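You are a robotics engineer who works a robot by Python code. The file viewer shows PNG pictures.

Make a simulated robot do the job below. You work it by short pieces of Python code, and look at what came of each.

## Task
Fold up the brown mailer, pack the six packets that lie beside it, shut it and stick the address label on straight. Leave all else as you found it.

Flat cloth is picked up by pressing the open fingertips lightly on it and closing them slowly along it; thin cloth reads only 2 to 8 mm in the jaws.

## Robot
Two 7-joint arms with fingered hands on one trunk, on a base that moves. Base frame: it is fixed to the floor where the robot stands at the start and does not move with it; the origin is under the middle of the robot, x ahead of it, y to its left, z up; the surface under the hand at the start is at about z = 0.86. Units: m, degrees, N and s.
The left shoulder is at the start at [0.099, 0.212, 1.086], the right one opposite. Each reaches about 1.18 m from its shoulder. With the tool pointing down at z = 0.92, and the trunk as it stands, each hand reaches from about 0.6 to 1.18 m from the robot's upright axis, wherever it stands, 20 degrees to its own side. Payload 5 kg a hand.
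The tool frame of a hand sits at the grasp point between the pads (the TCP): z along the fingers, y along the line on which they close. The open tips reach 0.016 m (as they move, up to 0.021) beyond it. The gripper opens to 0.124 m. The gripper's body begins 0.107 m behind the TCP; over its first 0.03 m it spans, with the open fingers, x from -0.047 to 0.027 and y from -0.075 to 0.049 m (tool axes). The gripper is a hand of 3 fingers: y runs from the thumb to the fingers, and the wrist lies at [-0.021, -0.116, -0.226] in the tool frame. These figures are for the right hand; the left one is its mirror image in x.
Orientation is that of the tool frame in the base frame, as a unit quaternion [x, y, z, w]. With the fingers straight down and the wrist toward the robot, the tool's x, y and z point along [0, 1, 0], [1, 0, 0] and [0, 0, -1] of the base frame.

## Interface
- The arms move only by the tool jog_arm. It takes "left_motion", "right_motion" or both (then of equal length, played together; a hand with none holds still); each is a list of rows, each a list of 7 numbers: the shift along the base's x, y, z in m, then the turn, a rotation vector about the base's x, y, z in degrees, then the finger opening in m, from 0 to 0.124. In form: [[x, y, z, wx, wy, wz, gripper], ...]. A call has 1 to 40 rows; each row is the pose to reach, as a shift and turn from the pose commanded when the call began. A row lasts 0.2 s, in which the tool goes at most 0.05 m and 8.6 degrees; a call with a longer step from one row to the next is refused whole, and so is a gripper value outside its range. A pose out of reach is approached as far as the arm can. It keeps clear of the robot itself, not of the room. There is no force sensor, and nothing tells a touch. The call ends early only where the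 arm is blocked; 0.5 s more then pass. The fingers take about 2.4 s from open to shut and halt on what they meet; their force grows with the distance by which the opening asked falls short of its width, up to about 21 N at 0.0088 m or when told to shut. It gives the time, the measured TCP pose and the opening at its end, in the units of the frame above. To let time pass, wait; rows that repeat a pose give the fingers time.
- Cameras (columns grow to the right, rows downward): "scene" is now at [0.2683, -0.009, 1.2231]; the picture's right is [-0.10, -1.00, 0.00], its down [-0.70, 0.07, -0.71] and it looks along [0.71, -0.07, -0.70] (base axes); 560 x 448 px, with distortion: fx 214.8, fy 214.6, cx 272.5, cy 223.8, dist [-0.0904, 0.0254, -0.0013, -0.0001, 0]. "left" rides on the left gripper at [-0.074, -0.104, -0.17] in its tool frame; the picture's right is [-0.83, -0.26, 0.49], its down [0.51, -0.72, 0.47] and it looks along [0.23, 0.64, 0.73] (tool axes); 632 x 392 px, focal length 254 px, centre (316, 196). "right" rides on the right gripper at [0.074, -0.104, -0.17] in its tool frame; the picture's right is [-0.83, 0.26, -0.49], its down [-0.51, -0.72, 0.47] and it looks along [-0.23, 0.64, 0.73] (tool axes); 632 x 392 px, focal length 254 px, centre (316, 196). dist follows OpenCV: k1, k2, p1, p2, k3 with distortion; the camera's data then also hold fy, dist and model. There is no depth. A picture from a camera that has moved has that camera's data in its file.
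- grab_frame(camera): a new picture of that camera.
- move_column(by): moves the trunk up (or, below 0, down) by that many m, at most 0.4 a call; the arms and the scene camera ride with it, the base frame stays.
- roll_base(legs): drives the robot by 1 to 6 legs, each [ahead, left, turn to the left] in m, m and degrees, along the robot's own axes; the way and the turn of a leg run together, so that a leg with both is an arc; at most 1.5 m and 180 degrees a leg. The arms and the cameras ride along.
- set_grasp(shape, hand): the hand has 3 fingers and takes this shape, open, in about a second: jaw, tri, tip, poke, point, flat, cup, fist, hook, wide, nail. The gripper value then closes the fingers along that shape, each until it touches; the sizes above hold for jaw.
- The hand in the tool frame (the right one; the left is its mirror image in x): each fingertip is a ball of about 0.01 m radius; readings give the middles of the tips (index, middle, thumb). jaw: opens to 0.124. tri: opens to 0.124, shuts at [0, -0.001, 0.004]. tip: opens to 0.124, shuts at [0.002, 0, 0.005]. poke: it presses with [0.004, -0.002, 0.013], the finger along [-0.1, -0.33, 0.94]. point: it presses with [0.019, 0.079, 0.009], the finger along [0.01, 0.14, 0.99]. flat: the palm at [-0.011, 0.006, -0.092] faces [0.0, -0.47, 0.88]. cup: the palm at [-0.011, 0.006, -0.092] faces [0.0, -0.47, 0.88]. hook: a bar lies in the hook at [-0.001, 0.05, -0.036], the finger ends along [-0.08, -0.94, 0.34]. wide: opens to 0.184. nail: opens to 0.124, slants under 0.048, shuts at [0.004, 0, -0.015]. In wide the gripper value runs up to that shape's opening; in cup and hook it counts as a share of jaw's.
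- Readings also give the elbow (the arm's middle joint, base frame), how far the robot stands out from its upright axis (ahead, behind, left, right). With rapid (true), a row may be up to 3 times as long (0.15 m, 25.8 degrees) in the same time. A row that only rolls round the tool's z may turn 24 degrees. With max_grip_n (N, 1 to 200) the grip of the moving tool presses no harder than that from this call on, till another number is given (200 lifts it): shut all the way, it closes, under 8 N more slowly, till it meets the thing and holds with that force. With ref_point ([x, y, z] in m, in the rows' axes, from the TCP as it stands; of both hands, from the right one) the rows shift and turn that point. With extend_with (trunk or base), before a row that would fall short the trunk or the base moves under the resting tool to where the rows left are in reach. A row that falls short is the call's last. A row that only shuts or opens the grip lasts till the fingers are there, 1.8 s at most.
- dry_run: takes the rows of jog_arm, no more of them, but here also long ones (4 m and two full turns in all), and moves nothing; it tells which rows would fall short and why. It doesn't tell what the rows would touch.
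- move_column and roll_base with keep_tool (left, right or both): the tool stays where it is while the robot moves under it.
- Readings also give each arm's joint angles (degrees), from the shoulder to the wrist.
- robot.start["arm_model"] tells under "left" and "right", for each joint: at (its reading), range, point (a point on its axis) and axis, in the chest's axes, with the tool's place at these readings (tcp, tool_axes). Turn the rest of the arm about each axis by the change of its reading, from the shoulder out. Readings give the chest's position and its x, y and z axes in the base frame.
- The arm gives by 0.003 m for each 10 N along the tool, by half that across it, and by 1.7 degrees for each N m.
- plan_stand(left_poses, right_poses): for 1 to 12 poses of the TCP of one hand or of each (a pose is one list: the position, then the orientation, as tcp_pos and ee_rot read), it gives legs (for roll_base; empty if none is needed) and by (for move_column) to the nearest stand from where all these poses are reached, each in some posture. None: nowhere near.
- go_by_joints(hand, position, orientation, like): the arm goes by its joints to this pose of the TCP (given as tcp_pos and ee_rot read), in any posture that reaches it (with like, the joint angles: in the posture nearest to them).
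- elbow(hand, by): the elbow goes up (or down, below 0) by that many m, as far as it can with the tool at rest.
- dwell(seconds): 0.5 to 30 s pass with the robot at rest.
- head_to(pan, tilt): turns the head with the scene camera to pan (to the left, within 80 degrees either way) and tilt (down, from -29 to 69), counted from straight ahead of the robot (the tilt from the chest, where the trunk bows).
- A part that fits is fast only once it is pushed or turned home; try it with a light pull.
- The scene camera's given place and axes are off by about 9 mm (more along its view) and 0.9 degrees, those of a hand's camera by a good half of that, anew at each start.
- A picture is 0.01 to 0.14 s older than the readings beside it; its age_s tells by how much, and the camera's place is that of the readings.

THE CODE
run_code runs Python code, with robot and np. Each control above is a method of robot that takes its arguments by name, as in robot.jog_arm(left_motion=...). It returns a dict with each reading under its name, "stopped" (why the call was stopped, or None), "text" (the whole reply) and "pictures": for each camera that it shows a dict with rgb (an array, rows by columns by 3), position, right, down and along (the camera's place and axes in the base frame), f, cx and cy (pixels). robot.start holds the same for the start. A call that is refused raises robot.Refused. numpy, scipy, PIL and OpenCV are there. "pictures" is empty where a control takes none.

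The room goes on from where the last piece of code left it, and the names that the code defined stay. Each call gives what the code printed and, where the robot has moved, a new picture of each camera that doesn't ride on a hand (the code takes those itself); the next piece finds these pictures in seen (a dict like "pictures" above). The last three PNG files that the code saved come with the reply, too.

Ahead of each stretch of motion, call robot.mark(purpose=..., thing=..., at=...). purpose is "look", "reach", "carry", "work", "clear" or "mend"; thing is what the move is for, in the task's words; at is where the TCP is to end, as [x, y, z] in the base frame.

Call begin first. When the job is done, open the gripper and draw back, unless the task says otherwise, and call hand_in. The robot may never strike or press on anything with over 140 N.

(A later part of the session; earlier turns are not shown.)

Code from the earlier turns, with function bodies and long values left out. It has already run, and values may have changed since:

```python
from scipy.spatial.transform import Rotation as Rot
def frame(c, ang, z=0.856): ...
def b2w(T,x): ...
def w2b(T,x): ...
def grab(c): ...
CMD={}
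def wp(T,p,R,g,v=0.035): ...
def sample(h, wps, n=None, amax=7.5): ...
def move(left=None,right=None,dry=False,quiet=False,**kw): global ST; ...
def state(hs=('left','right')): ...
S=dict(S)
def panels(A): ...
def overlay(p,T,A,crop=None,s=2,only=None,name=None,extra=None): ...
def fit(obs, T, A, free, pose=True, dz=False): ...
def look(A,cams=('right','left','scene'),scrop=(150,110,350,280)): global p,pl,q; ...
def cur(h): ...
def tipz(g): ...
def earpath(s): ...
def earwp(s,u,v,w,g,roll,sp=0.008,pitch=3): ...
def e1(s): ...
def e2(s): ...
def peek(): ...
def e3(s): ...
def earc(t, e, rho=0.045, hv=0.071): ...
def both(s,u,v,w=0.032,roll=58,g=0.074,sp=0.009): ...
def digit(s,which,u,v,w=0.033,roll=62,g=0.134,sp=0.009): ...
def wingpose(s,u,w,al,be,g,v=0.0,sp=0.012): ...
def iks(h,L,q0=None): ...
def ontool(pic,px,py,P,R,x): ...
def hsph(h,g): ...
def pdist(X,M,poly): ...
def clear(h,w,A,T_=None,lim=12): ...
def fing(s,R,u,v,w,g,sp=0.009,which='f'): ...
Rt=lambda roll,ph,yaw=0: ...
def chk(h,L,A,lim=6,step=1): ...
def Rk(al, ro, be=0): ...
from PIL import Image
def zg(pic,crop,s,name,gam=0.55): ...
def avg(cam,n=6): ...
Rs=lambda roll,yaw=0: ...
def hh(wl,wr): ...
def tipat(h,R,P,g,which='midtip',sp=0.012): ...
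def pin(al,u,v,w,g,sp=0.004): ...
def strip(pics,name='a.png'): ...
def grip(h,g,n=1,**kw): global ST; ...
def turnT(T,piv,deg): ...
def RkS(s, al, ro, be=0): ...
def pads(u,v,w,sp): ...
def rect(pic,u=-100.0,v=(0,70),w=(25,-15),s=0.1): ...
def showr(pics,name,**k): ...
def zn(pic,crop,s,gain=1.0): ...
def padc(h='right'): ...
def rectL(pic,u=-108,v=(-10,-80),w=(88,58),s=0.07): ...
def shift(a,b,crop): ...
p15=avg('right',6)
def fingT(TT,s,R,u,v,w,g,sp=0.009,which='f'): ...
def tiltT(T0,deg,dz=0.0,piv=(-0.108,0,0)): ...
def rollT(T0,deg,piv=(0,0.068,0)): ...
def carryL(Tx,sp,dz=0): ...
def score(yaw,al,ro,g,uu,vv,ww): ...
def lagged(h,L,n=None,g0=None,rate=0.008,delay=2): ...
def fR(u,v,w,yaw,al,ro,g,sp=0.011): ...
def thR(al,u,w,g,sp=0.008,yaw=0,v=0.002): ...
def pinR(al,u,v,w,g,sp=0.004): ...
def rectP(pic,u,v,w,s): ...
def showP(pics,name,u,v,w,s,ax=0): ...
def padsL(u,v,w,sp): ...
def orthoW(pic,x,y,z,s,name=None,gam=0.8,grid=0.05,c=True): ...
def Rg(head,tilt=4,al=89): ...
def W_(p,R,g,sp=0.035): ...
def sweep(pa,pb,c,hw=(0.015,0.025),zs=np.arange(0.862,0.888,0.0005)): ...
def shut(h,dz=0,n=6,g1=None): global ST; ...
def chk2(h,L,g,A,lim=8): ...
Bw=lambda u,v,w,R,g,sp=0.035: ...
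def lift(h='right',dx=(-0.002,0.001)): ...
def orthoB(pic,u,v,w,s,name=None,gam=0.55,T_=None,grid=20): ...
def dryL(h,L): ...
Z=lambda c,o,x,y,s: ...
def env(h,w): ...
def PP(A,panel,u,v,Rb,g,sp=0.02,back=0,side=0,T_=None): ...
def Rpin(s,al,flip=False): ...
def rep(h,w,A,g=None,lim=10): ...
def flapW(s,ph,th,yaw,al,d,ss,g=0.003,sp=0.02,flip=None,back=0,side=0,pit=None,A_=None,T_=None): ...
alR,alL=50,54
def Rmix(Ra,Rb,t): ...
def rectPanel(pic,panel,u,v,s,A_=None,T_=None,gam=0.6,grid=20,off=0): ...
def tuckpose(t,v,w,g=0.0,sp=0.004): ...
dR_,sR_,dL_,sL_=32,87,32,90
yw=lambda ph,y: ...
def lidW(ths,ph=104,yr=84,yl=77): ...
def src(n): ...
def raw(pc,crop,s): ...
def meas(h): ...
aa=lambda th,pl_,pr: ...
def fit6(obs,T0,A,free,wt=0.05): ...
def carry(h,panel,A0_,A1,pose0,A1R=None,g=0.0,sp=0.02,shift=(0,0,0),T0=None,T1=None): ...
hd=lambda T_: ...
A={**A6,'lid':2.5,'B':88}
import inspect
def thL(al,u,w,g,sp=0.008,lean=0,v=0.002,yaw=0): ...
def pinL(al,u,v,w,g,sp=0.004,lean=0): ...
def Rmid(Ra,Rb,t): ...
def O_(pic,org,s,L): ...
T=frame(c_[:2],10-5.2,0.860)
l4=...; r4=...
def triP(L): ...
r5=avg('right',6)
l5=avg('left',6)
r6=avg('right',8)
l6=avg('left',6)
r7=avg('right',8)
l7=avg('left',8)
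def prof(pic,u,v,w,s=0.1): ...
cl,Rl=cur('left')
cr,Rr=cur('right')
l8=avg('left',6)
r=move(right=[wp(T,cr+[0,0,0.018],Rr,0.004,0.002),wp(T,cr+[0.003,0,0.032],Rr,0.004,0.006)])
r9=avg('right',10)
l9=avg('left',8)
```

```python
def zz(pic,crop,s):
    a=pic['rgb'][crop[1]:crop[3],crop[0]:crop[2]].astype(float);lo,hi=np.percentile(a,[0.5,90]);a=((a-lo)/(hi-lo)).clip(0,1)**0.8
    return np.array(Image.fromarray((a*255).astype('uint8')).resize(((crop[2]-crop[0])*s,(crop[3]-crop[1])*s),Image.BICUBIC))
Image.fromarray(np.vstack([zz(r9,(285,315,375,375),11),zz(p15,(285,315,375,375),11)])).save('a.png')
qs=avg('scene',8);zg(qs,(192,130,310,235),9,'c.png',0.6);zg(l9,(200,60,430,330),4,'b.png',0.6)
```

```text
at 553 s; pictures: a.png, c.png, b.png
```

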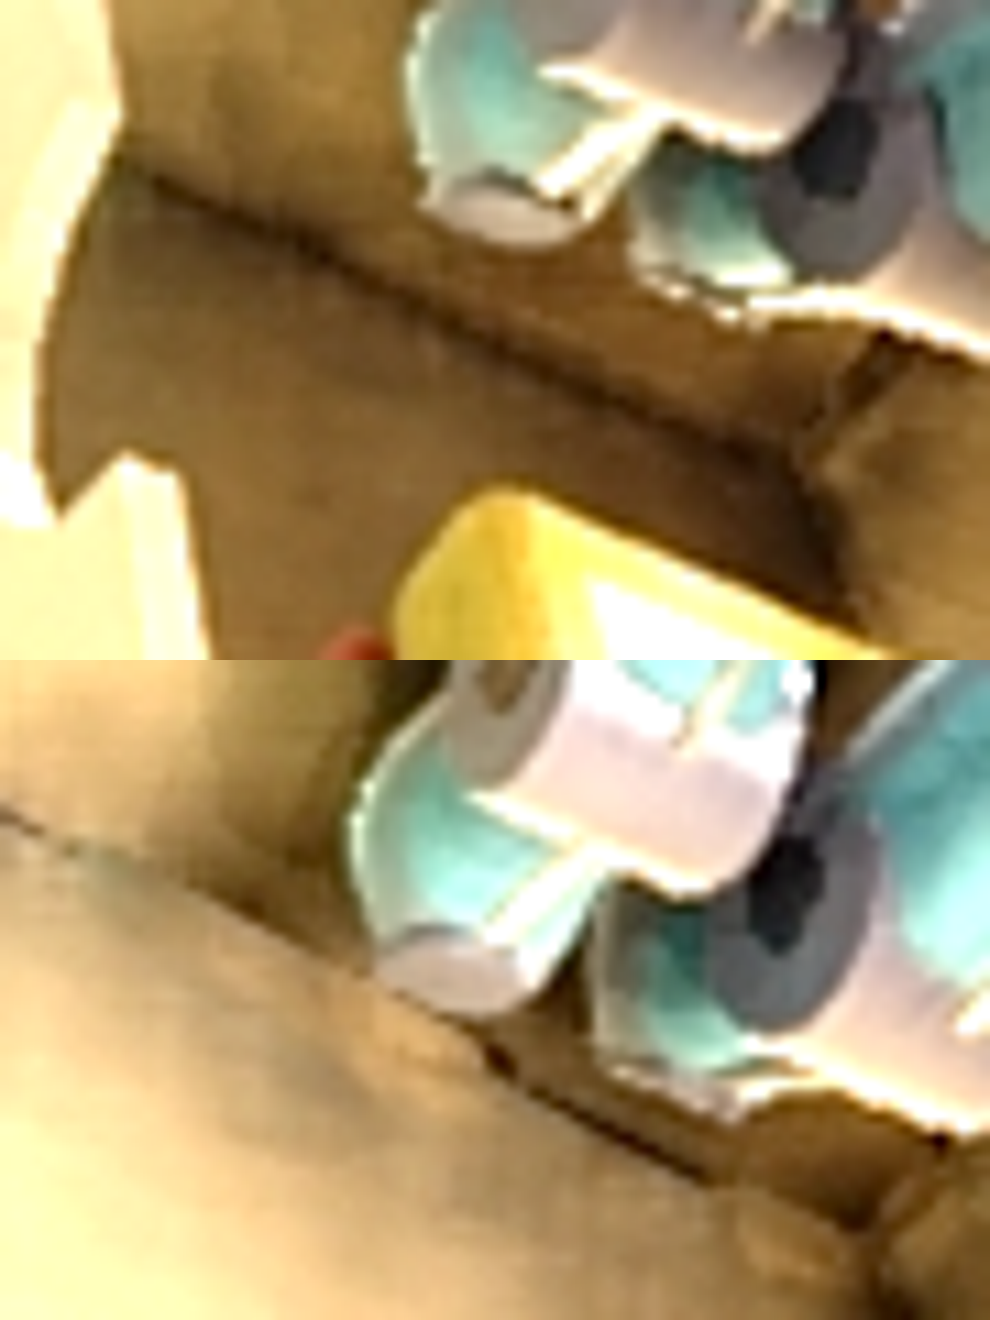

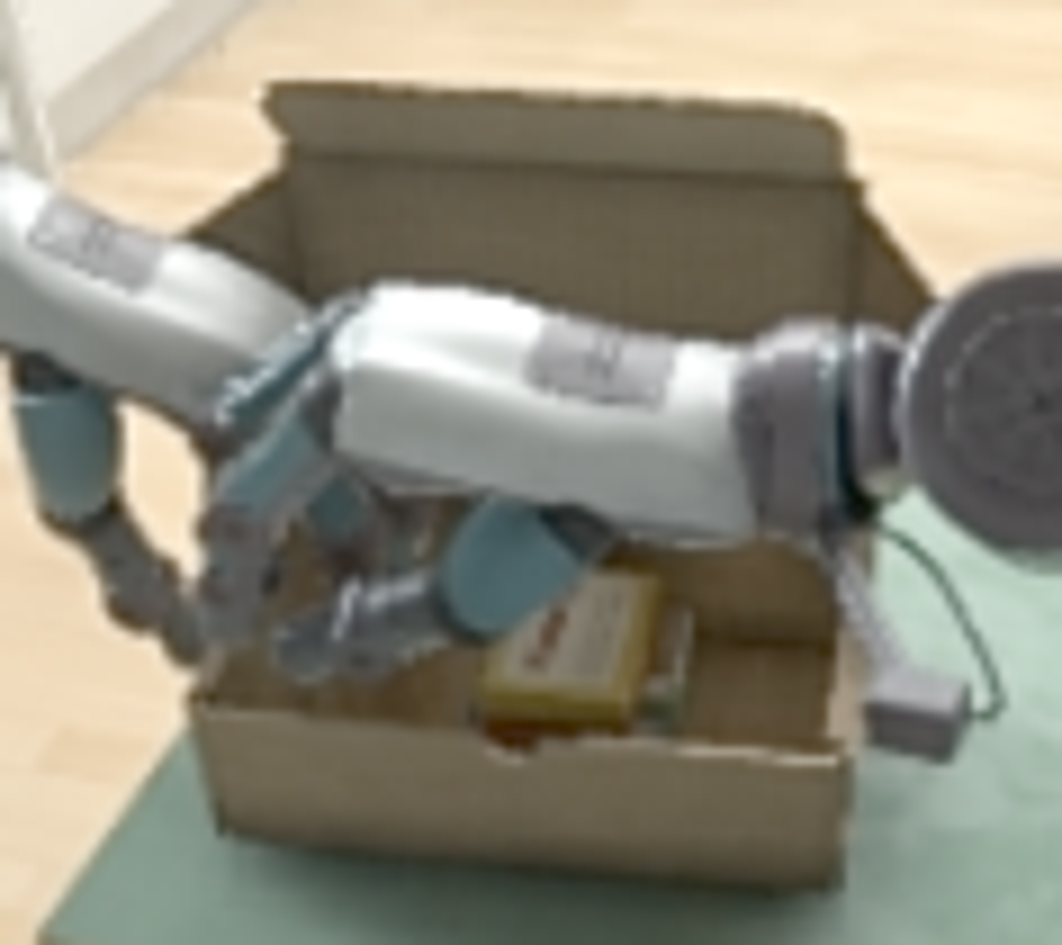

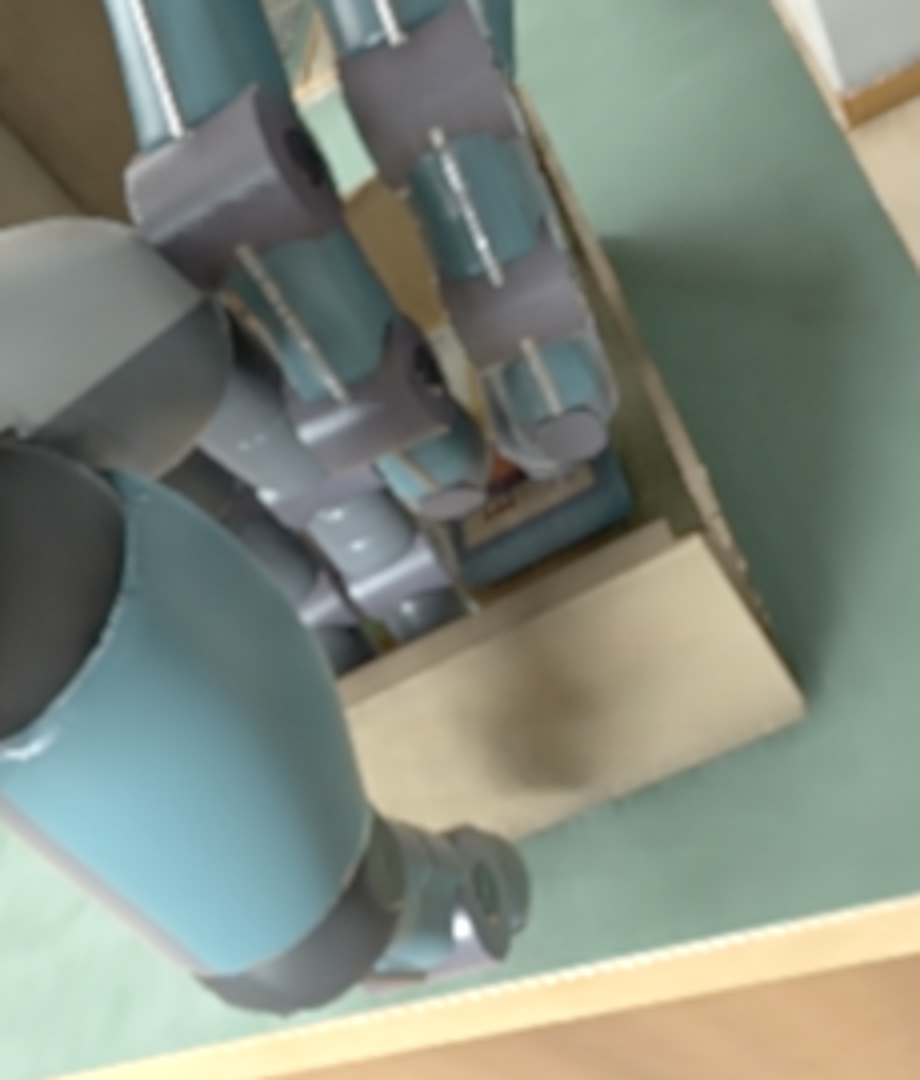

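```python
A.update(oL=91,sL=89,iL=90,dL=45,dR=47,lid=3)
obs=O_(l9,(200,60),4,[(807,713,'oL',-109.5,-68),(698,533,'oL',-173,-68)])+O_(r9,(255,225),7,[(195,182,'F',-106,-131)])+O_(qs,(192,130),9,[(222,832,'F',-108,-67),(843,888,'F',108,-67),(848,755,'F',107,-131),(192,708,'F',-107,-131),(288,148,'lid',-98.5,262),(860,183,'lid',98.5,262)])
Tn,An=fit(obs,T,A,['oL','F','lid'],dz=True)
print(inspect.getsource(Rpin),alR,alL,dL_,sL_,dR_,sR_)
T=frame(Tn[:2,3],hd(Tn),0.860);A.update(F=An['F'])
for s,h in ((-1,'left'),(1,'right')):
    L=[flapW(s,47,0,47,50,32,88,0.035,flip=True,back=45),flapW(s,47,0,47,50,32,88,0.035,flip=True),flapW(s,75,0,66,50,32,88,0,flip=True),flapW(s,104,0,84,50,32,88,0,flip=True)]+[flapW(s,104,t,84,50,32,88,0,flip=True) for t in (15,30,45)]
    iks(h,L)
    for w,(ph,t) in zip(L,((47,0),(47,0),(70,0),(93,0),(93,15),(93,30),(93,45))): print(clear(h,w,dict(A,dL=ph,dR=ph,lid=A['lid']+t),lim=10))
```

```text
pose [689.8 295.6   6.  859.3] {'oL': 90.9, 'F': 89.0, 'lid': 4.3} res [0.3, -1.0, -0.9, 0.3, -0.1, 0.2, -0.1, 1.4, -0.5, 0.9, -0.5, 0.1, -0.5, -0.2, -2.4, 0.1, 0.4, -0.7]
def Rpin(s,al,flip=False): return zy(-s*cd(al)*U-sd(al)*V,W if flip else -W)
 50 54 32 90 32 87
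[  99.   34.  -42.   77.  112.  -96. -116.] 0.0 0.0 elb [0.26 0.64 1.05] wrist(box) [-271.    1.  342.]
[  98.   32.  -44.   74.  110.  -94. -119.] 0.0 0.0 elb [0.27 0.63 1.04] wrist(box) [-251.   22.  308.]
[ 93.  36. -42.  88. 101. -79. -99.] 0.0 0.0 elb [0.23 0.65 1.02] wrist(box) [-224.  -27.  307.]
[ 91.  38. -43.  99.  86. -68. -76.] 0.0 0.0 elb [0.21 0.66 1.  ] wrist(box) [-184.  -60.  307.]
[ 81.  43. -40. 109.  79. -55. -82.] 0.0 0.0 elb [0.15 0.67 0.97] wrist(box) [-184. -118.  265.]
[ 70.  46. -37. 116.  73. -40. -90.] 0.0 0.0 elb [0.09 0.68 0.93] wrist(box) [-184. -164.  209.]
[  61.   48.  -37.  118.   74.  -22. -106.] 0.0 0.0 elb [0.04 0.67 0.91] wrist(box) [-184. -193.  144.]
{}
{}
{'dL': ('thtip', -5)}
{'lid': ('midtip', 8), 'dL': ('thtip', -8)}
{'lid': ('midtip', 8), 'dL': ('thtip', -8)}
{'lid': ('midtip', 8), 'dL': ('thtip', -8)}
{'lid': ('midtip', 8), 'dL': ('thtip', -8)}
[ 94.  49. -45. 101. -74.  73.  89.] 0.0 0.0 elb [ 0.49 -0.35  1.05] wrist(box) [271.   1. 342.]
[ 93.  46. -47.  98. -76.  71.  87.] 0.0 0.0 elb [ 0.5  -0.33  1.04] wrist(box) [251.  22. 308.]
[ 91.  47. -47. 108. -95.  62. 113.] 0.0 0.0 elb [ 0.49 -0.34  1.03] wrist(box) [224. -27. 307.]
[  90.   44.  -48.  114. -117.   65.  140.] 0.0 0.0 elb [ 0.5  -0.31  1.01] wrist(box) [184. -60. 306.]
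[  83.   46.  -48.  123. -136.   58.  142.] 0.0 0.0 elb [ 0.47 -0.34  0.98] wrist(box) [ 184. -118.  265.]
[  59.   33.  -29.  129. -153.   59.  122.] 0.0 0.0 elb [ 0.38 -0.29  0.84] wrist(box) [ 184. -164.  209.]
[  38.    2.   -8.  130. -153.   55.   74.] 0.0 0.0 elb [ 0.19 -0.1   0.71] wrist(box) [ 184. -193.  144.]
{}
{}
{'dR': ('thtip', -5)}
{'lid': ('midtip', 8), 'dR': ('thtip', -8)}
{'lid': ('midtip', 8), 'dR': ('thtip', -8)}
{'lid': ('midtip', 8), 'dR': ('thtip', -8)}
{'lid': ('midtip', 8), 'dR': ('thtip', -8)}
at 553 s; pictures: none, as the robot has not moved
```

```python
n0=None
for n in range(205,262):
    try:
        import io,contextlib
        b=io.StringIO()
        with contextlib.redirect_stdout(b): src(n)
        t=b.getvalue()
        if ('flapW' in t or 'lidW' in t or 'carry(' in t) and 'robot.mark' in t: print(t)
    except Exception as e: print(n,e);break
```

```text
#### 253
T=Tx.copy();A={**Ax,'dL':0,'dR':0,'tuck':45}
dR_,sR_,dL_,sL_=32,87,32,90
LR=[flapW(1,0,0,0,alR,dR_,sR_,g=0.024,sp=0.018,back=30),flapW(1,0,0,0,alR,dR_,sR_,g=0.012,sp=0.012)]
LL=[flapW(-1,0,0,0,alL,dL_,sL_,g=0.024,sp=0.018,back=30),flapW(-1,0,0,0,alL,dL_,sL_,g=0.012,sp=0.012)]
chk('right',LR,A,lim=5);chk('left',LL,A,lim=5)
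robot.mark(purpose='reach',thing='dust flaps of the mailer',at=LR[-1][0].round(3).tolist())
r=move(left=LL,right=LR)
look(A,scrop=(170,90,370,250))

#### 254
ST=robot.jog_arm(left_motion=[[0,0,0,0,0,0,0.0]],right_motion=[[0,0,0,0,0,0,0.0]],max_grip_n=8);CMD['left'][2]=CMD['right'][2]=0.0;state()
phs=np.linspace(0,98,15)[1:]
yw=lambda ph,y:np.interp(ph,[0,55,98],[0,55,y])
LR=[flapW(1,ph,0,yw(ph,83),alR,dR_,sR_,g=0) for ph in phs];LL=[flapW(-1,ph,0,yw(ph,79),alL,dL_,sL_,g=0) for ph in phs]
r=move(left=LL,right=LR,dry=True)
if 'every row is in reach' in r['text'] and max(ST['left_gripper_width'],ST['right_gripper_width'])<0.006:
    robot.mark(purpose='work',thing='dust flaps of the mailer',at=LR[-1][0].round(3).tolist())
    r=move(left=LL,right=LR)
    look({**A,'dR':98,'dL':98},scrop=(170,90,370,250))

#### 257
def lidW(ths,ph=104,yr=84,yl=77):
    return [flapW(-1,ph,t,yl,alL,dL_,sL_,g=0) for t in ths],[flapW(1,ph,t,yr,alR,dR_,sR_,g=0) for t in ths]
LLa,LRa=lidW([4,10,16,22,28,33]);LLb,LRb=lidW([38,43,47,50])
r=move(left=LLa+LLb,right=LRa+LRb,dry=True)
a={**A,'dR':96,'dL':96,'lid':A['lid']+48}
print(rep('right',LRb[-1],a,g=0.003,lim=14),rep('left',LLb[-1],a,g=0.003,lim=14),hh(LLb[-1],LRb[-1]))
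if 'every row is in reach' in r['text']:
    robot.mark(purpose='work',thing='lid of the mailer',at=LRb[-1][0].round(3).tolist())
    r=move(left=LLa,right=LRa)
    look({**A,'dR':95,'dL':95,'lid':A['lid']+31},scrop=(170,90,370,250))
at 553 s; pictures: none, as the robot has not moved
```

```python
cl,Rl=cur('left');cr,Rr=cur('right')
A.update(lid=4,dL=47,dR=47)
fw=lambda s,ph,th,yaw,g,back=0,sp=0.02,pit=None:flapW(s,ph,th,yaw,50,36,88,g,sp,flip=True,back=back,pit=pit)
preL=fw(-1,47,3,47,0.034,42);preR=fw(1,47,3,47,0.034,42)
pb=lambda w:(w2b(T,w[0]),T[:3,:3].T@w[1])
print(pb(preL)[0]*1000,pb(preR)[0]*1000,Rot.from_matrix(pb(preL)[1]@Rl.T).as_rotvec(degrees=True),Rot.from_matrix(pb(preR)[1]@Rr.T).as_rotvec(degrees=True))
LL=[wp(T,cl+[0,-0.004,0.012],Rl,0.038,0.005),wp(T,(-0.109,-0.012,0.092),Rmid(Rl,pb(preL)[1],0.1),0.038,0.012),wp(T,(-0.128,-0.016,0.14),Rmid(Rl,pb(preL)[1],0.55),0.036,0.02),(preL[0],preL[1],0.034,0.018)]
LR=[wp(T,(-0.03,-0.06,0.12),Rr,0.004,0.02),wp(T,(0.07,-0.06,0.155),Rmid(Rr,pb(preR)[1],0.4),0.02,0.03),wp(T,(0.13,-0.025,0.185),Rmid(Rr,pb(preR)[1],0.85),0.034,0.022),(preR[0],preR[1],0.034,0.014)]
n=max(sample('left',LL),sample('right',LR));print(n,[hh(a,b)[2] for a,b in zip(sample('left',LL,n),sample('right',LR,n))])
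for a in (A,dict(A,lid=14)):
    print('lid',a['lid']);chk('left',LL,a,lim=3);print(' right');chk('right',LR,a,lim=3)
r=move(left=LL,right=LR,dry=True)
```

```text
[-143.43661541   10.45403386  183.41174906] [143.43661541  10.45403386 183.41174906] [ 45.9409108   -4.40741922 -42.69371522] [ 52.03020889 -28.1310518   26.32763099]
14 [11, 14, 20, 32, 51, 73, 101, 118, 134, 152, 171, 184, 196, 206]
lid 4
0 [-106.    3.   46.] {'dL': ('palm', -13)}
1 [-106.    2.   51.] {'dL': ('palm', -11)}
2 [-107.   -1.   58.] {'dL': ('palm', -5)}
 right
lid 14
0 [-106.    3.   46.] {'dL': ('palm', -23)}
1 [-106.    2.   51.] {'dL': ('palm', -18)}
2 [-107.   -1.   58.] {'dL': ('th0', -11)}
3 [-107.   -4.   69.] {'dL': ('th0', -7)}
4 [-108.   -8.   80.] {'tuck': ('palm', 1), 'dL': ('th0', 1)}
5 [-109.  -11.   90.] {'tuck': ('palm', -2)}
 right
14 rows: every row is in reach
left fingertips at the last pose, as now bent (base frame): [[0.666, 0.418, 1.032], [0.68, 0.408, 1.049], [0.705, 0.462, 1.043]]
right fingertips at the last pose, as now bent (base frame): [[0.706, 0.158, 1.034], [0.717, 0.172, 1.051], [0.727, 0.146, 1.042]]
at 553 s; pictures: scene
```

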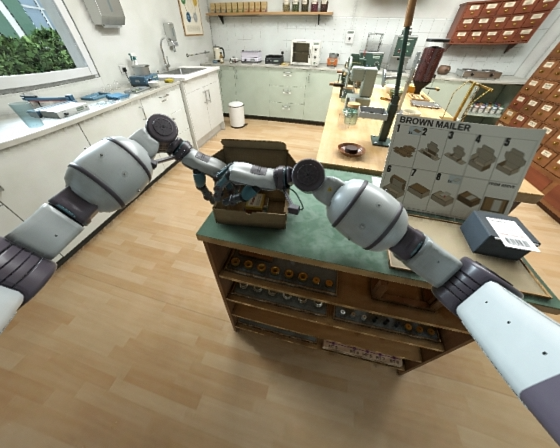

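```python
robot.mark(purpose='reach',thing='dust flaps of the mailer',at=[float(x) for x in preR[0]])
r=move(left=LL,right=LR)
look(A,scrop=(170,110,330,250))
```

```text
left t 556.5 tcp(box) [-143.9   11.8  184.2] err [-0.5  1.4  0.8] [ 0.2 -0.1  0. ] w 0.0346 q [97.0, 37.1, -42.2, 81.0, 111.8, -92.8, -118.6] elb [0.2398, 0.6557, 1.042]
   tips(box) [[-126.2, -8.3, 172.8], [-113.5, 4.4, 189.4], [-163.3, 32.5, 183.6]] tool [[-0.0087, 0.0273, 0.0052], [0.0157, 0.027, 0.0057], [-0.0002, -0.0282, 0.003]]
right t 556.5 tcp(box) [145.3  11.1 182.9] err [ 1.8  0.6 -0.5] [ 0.  -0.1 -0.2] w 0.0317 q [91.7, 50.1, -43.7, 105.3, -77.0, 70.6, 88.8] elb [0.4794, -0.362, 1.0438]
   tips(box) [[128.6, -7.9, 172.2], [115.8, 4.7, 188.8], [163.2, 31.9, 182.0]] tool [[0.0082, 0.0257, 0.0048], [-0.0162, 0.0256, 0.0051], [-0.0005, -0.0272, 0.004]]
at 556 s; pictures: scene, a.png, b.png, c.png
```

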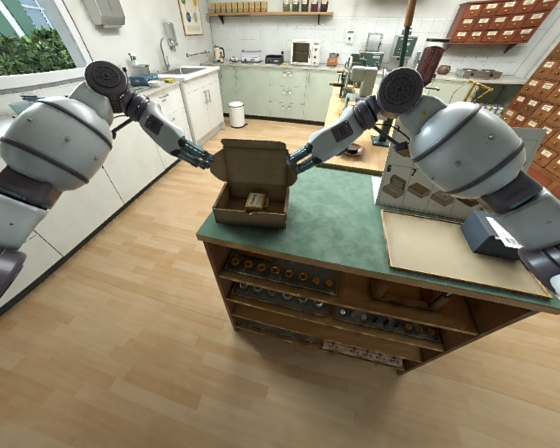

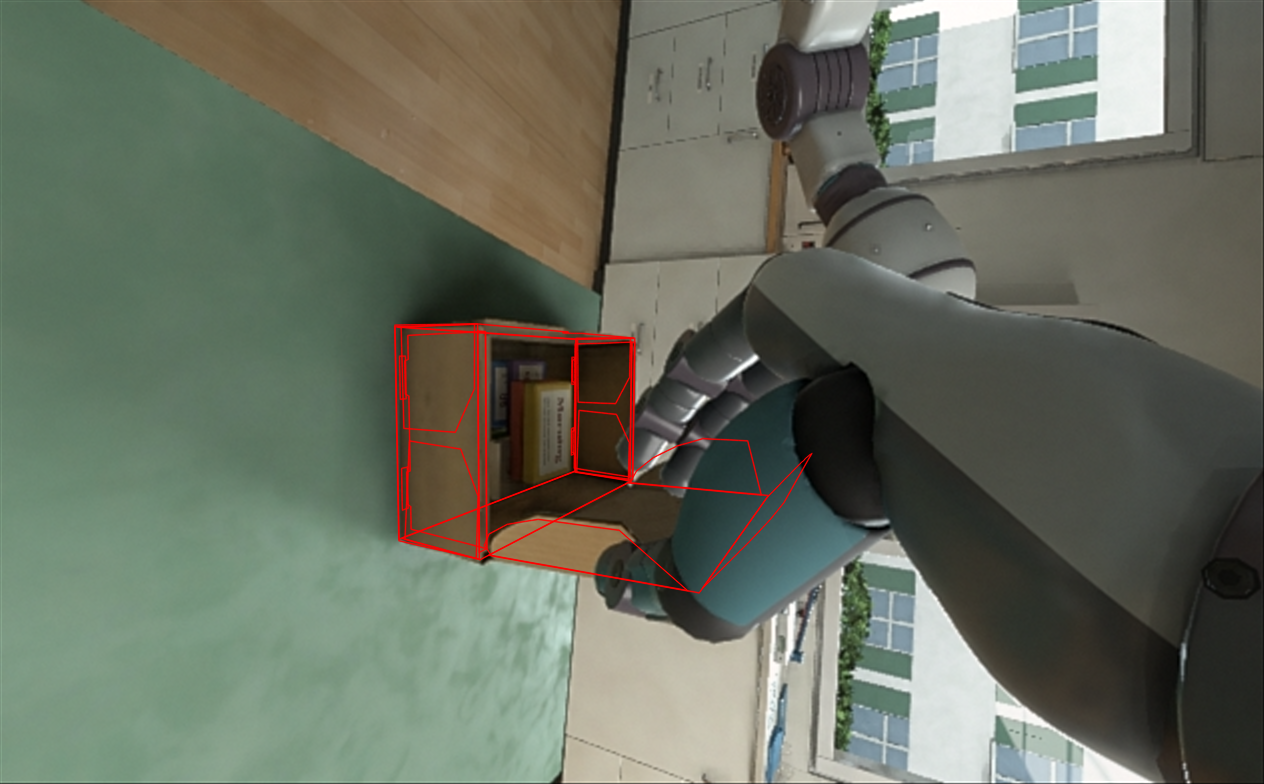

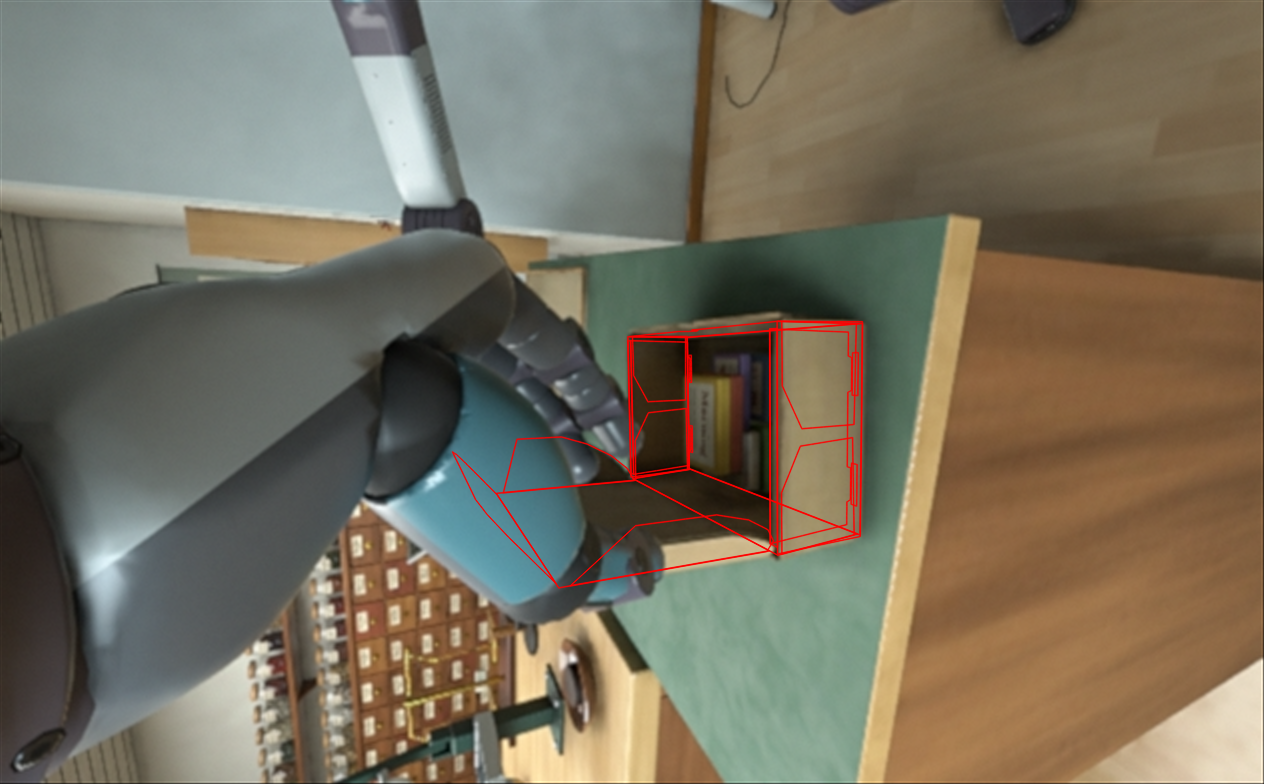

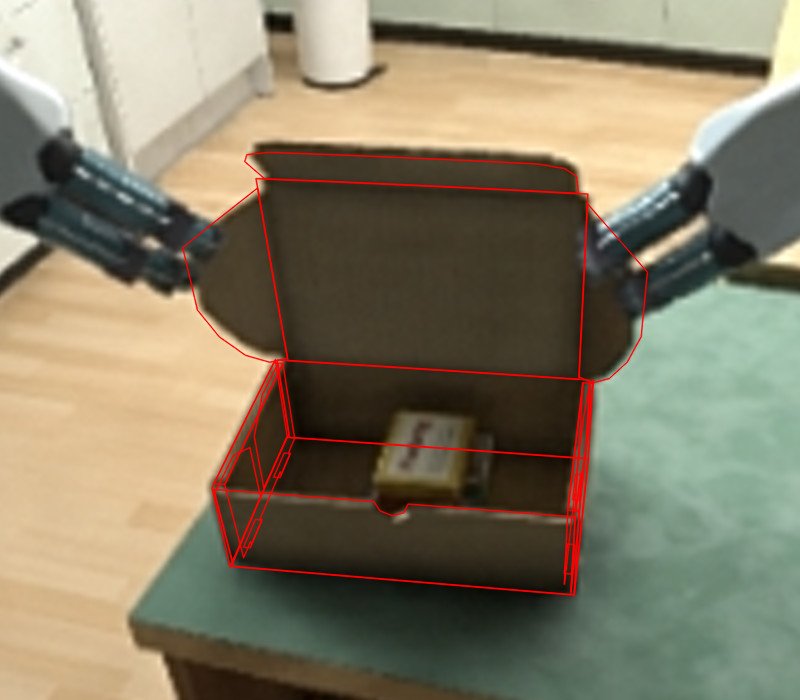

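```python
pr=avg('right',6);pL=avg('left',8);qs=avg('scene',8)
zg(pL,(300,145,445,300),7,'a.png',0.5)
zg(pr,(185,145,335,300),7,'b.png',0.55)
zg(qs,(192,130,310,235),9,'c.png',0.55)
```

```text
at 556 s; pictures: a.png, b.png, c.png
```

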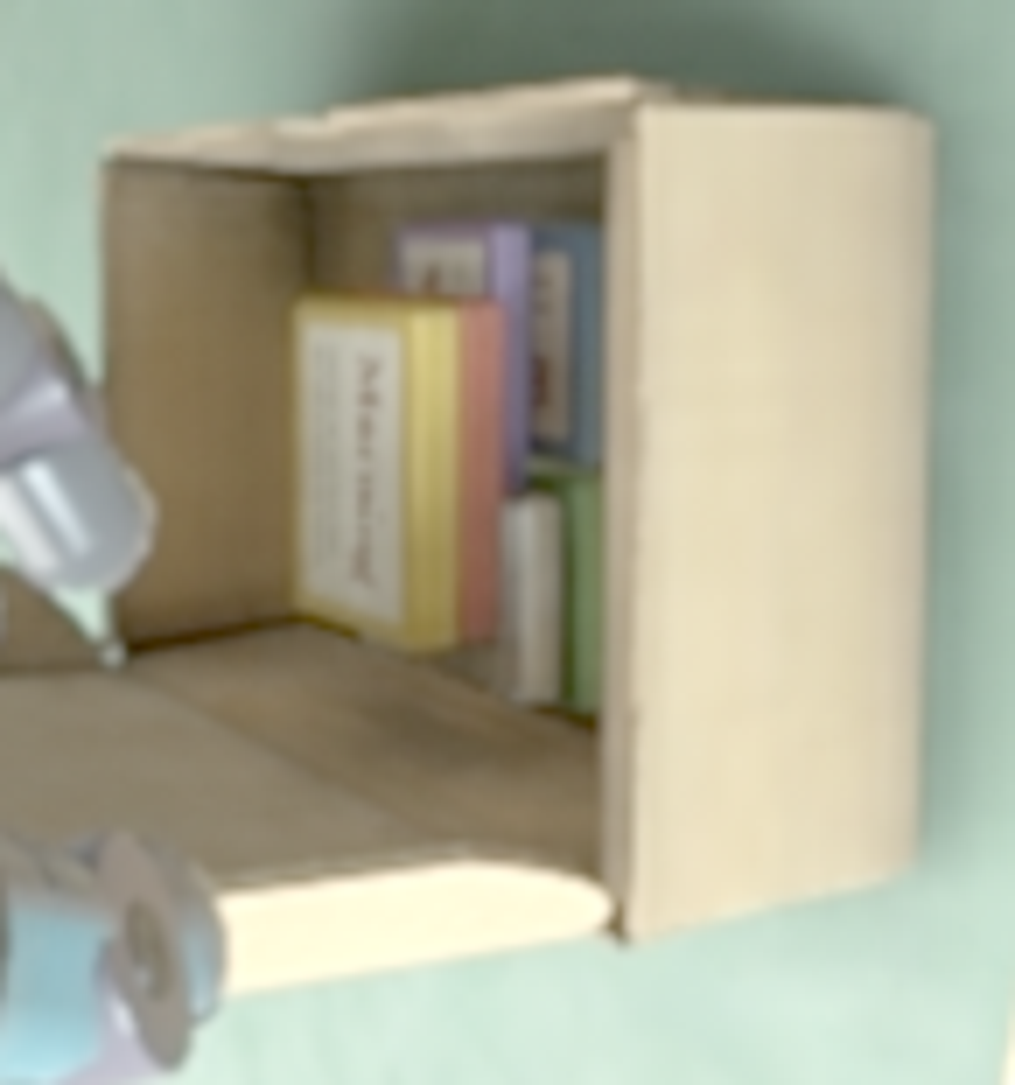

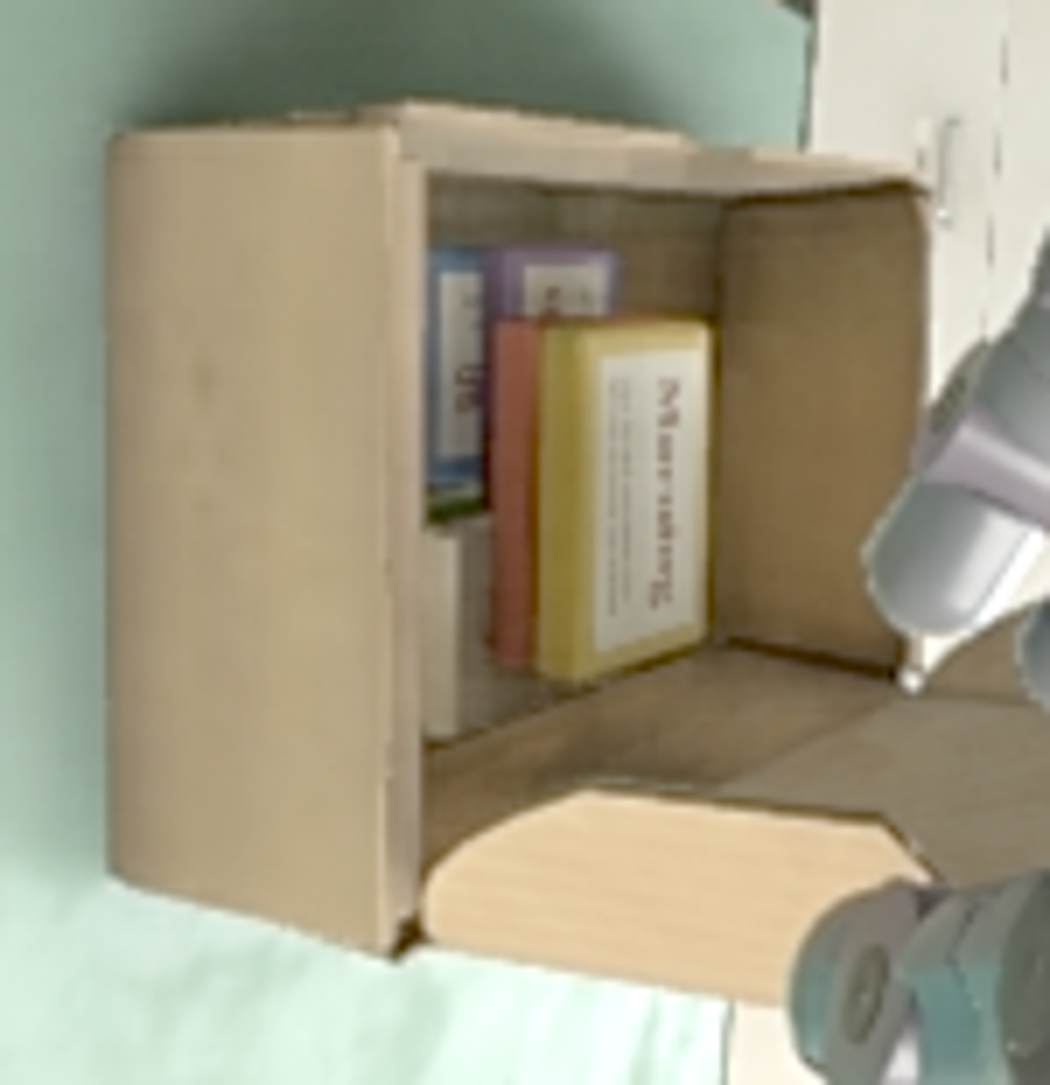

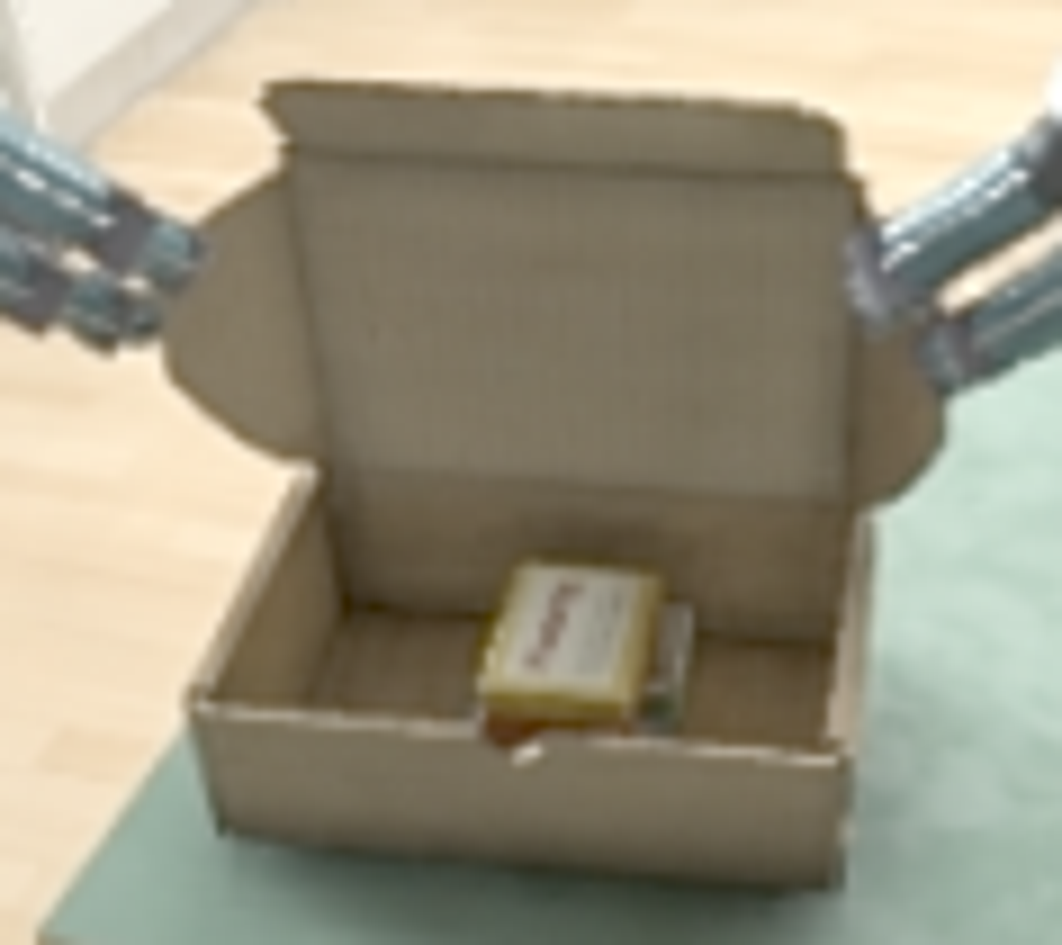

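```python
obs=O_(pL,(300,145),7,[(932,118,'oL',-109,-68),(918,868,'oL',-109,68),(640,100,'oL',-173,-68),(625,945,'oL',-173,68),(635,73,'F',-106,-131),(105,155,'F',106,-131),(480,860,'dL',-153,194),(228,995,'lid',-98.5,210)][:7])+O_(pr,(185,145),7,[(108,138,'oR',109,-68),(108,875,'oR',109,68),(395,125,'oR',173,-68),(392,957,'oR',173,68),(405,100,'F',106,-131),(590,790,'dR',153,194),(882,828,'dR',153,237)])+O_(qs,(192,130),9,[(222,832,'F',-108,-67),(843,888,'F',108,-67),(848,755,'F',107,-131),(192,708,'F',-107,-131),(288,148,'lid',-98.5,262),(860,183,'lid',98.5,262),(163,348,'dL',-153,194)])
Tn,An=fit(obs,T,dict(A,dL=25),['oL','oR','F','lid','dL','dR'],dz=True)
T1=frame(Tn[:2,3],hd(Tn),0.860)
overlay(grab('left'),T1,An,(280,145,445,310),6,name='a.png');overlay(grab('right'),T1,An,(185,145,360,310),6,name='b.png')
```

```text
pose [690.5 297.9   6.1 860.3] {'oL': 89.3, 'oR': 89.8, 'F': 84.8, 'lid': 5.5, 'dL': 35.3, 'dR': 47.1} res [-1.1, -0.3, -0.1, 0.8, -0.5, 2.0, 1.9, -0.8, -0.6, 1.8, 0.4, -0.6, -4.0, 0.4, -0.6, -0.9, 1.5, 1.0, -1.1, 0.4, 0.3, -1.6, -2.1, -0.2, 0.7, 0.7, -1.0, -0.6, -0.8, 0.9, -1.2, 0.3, -1.3, 0.6, -1.7, 0.3, -3.5, -0.1, -0.5, -0.9, -2.4, 2.4]
at 556 s; pictures: a.png, b.png
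```

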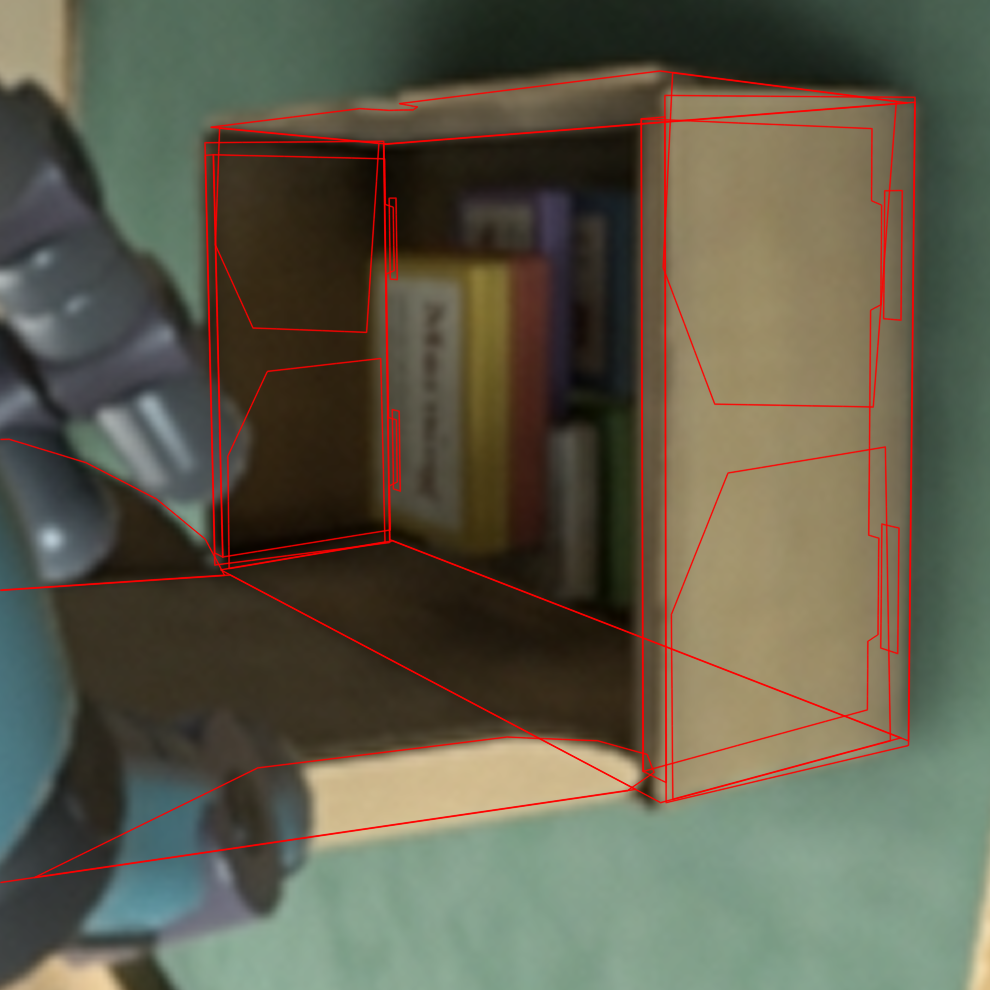

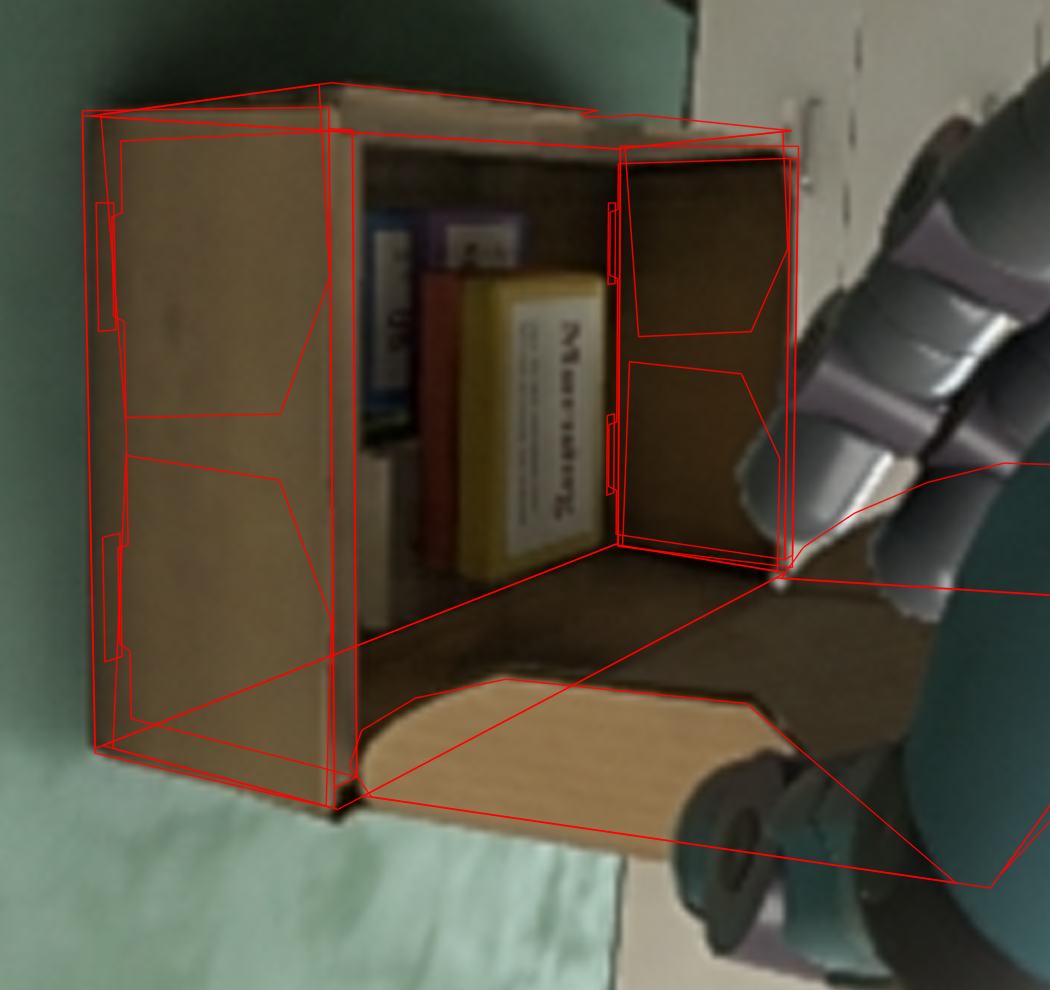

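```python
T=frame((0.6905,0.2979),6.1,0.860);A.update(B=87,lid=6,dL=34,dR=47,F=85,oL=90,sL=90,iL=90)
LL=[fw(-1,36,0,42,0.026,24,0.012),fw(-1,35,0,40,0.013,0,0.009)];LR=[fw(1,47,0,47,0.026,24,0.012),fw(1,47,0,47,0.013,0,0.009)]
chk('left',LL,A,lim=2);chk('right',LR,A,lim=2)
r=move(left=LL,right=LR,quiet=True)
ST=robot.jog_arm(left_motion=[[0,0,0,0,0,0,0.0]],right_motion=[[0,0,0,0,0,0,0.0]],max_grip_n=5);CMD['left'][2]=CMD['right'][2]=0.0;state()
ts=np.linspace(0,1,11)[1:]
LL=[fw(-1,35+t*(107-35),0,40+t*(92-40),0.0) for t in ts];LR=[fw(1,47+t*(108-47),0,47+t*(85-47),0.0) for t in ts]
r=move(left=LL,right=LR,dry=True)
if 'every row is in reach' in r['text'] and max(ST['left_gripper_width'],ST['right_gripper_width'])<0.007:
    robot.mark(purpose='work',thing='dust flaps of the mailer',at=LR[-1][0].round(3).tolist())
    r=move(left=LL,right=LR)
look({**A,'dR':98,'dL':98},scrop=(170,110,330,250))
```

```text
left t 559.1 tcp(box) [-131.3   43.1  154.2] err [-1.1  0.  -0.4] [-0.1 -0.2 -0. ] w 0.0018 q [100.4, 31.1, -45.7, 68.9, 112.0, -99.3, -127.2] elb [0.2804, 0.6238, 1.0507]
   tips(box) [[-128.2, 34.7, 144.0], [-112.3, 44.6, 160.7], [-136.6, 53.3, 152.0]] tool [[-0.0089, 0.0088, 0.0053], [0.0161, 0.0108, 0.0052], [0.0001, -0.0112, 0.0036]]
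right t 559.1 tcp(box) [125.6  37.3 153.7] err [ 0.5  0.1 -0.5] [ 0.3 -0.3 -0.3] w 0.0023 q [92.0, 46.0, -45.6, 99.4, -78.1, 71.0, 86.7] elb [0.4973, -0.3299, 1.0308]
   tips(box) [[121.0, 28.9, 144.9], [107.1, 41.5, 160.8], [131.9, 45.4, 152.3]] tool [[0.0079, 0.0094, 0.0042], [-0.0167, 0.0104, 0.0049], [0.0, -0.0101, 0.0025]]
7 rows: every row is in reach
left fingertips at the last pose, as now bent (base frame): [[0.706, 0.38, 1.005], [0.725, 0.38, 1.021], [0.71, 0.399, 1.011]]
right fingertips at the last pose, as now bent (base frame): [[0.724, 0.223, 1.005], [0.741, 0.225, 1.022], [0.732, 0.203, 1.012]]
left t 561.0 tcp(box) [-87.9  28.2 153.8] err [-0.  -0.1  0. ] [0.2 0.2 0.1] w 0.0024 q [91.5, 41.4, -47.5, 104.1, 78.7, -61.2, -64.5] elb [0.1932, 0.6732, 1.0155]
   tips(box) [[-79.2, 25.6, 143.5], [-80.2, 42.7, 162.5], [-100.1, 29.8, 150.5]] tool [[-0.0091, 0.0086, 0.0055], [0.0163, 0.0082, 0.0034], [-0.0008, -0.0121, 0.0038]]
right t 561.0 tcp(box) [ 89.6  28.6 155.6] err [1.9 0.2 1.8] [ 0.1  0.1 -0.6] w 0.0011 q [92.1, 44.8, -51.5, 115.4, -121.1, 62.4, 144.1] elb [0.4992, -0.319, 1.0244]
   tips(box) [[80.0, 24.8, 147.0], [80.1, 40.9, 162.8], [101.1, 31.3, 151.3]] tool [[0.0081, 0.0099, 0.0041], [-0.0144, 0.0084, 0.0036], [0.0017, -0.0117, 0.0044]]
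at 561 s; pictures: scene, a.png, b.png, c.png
```

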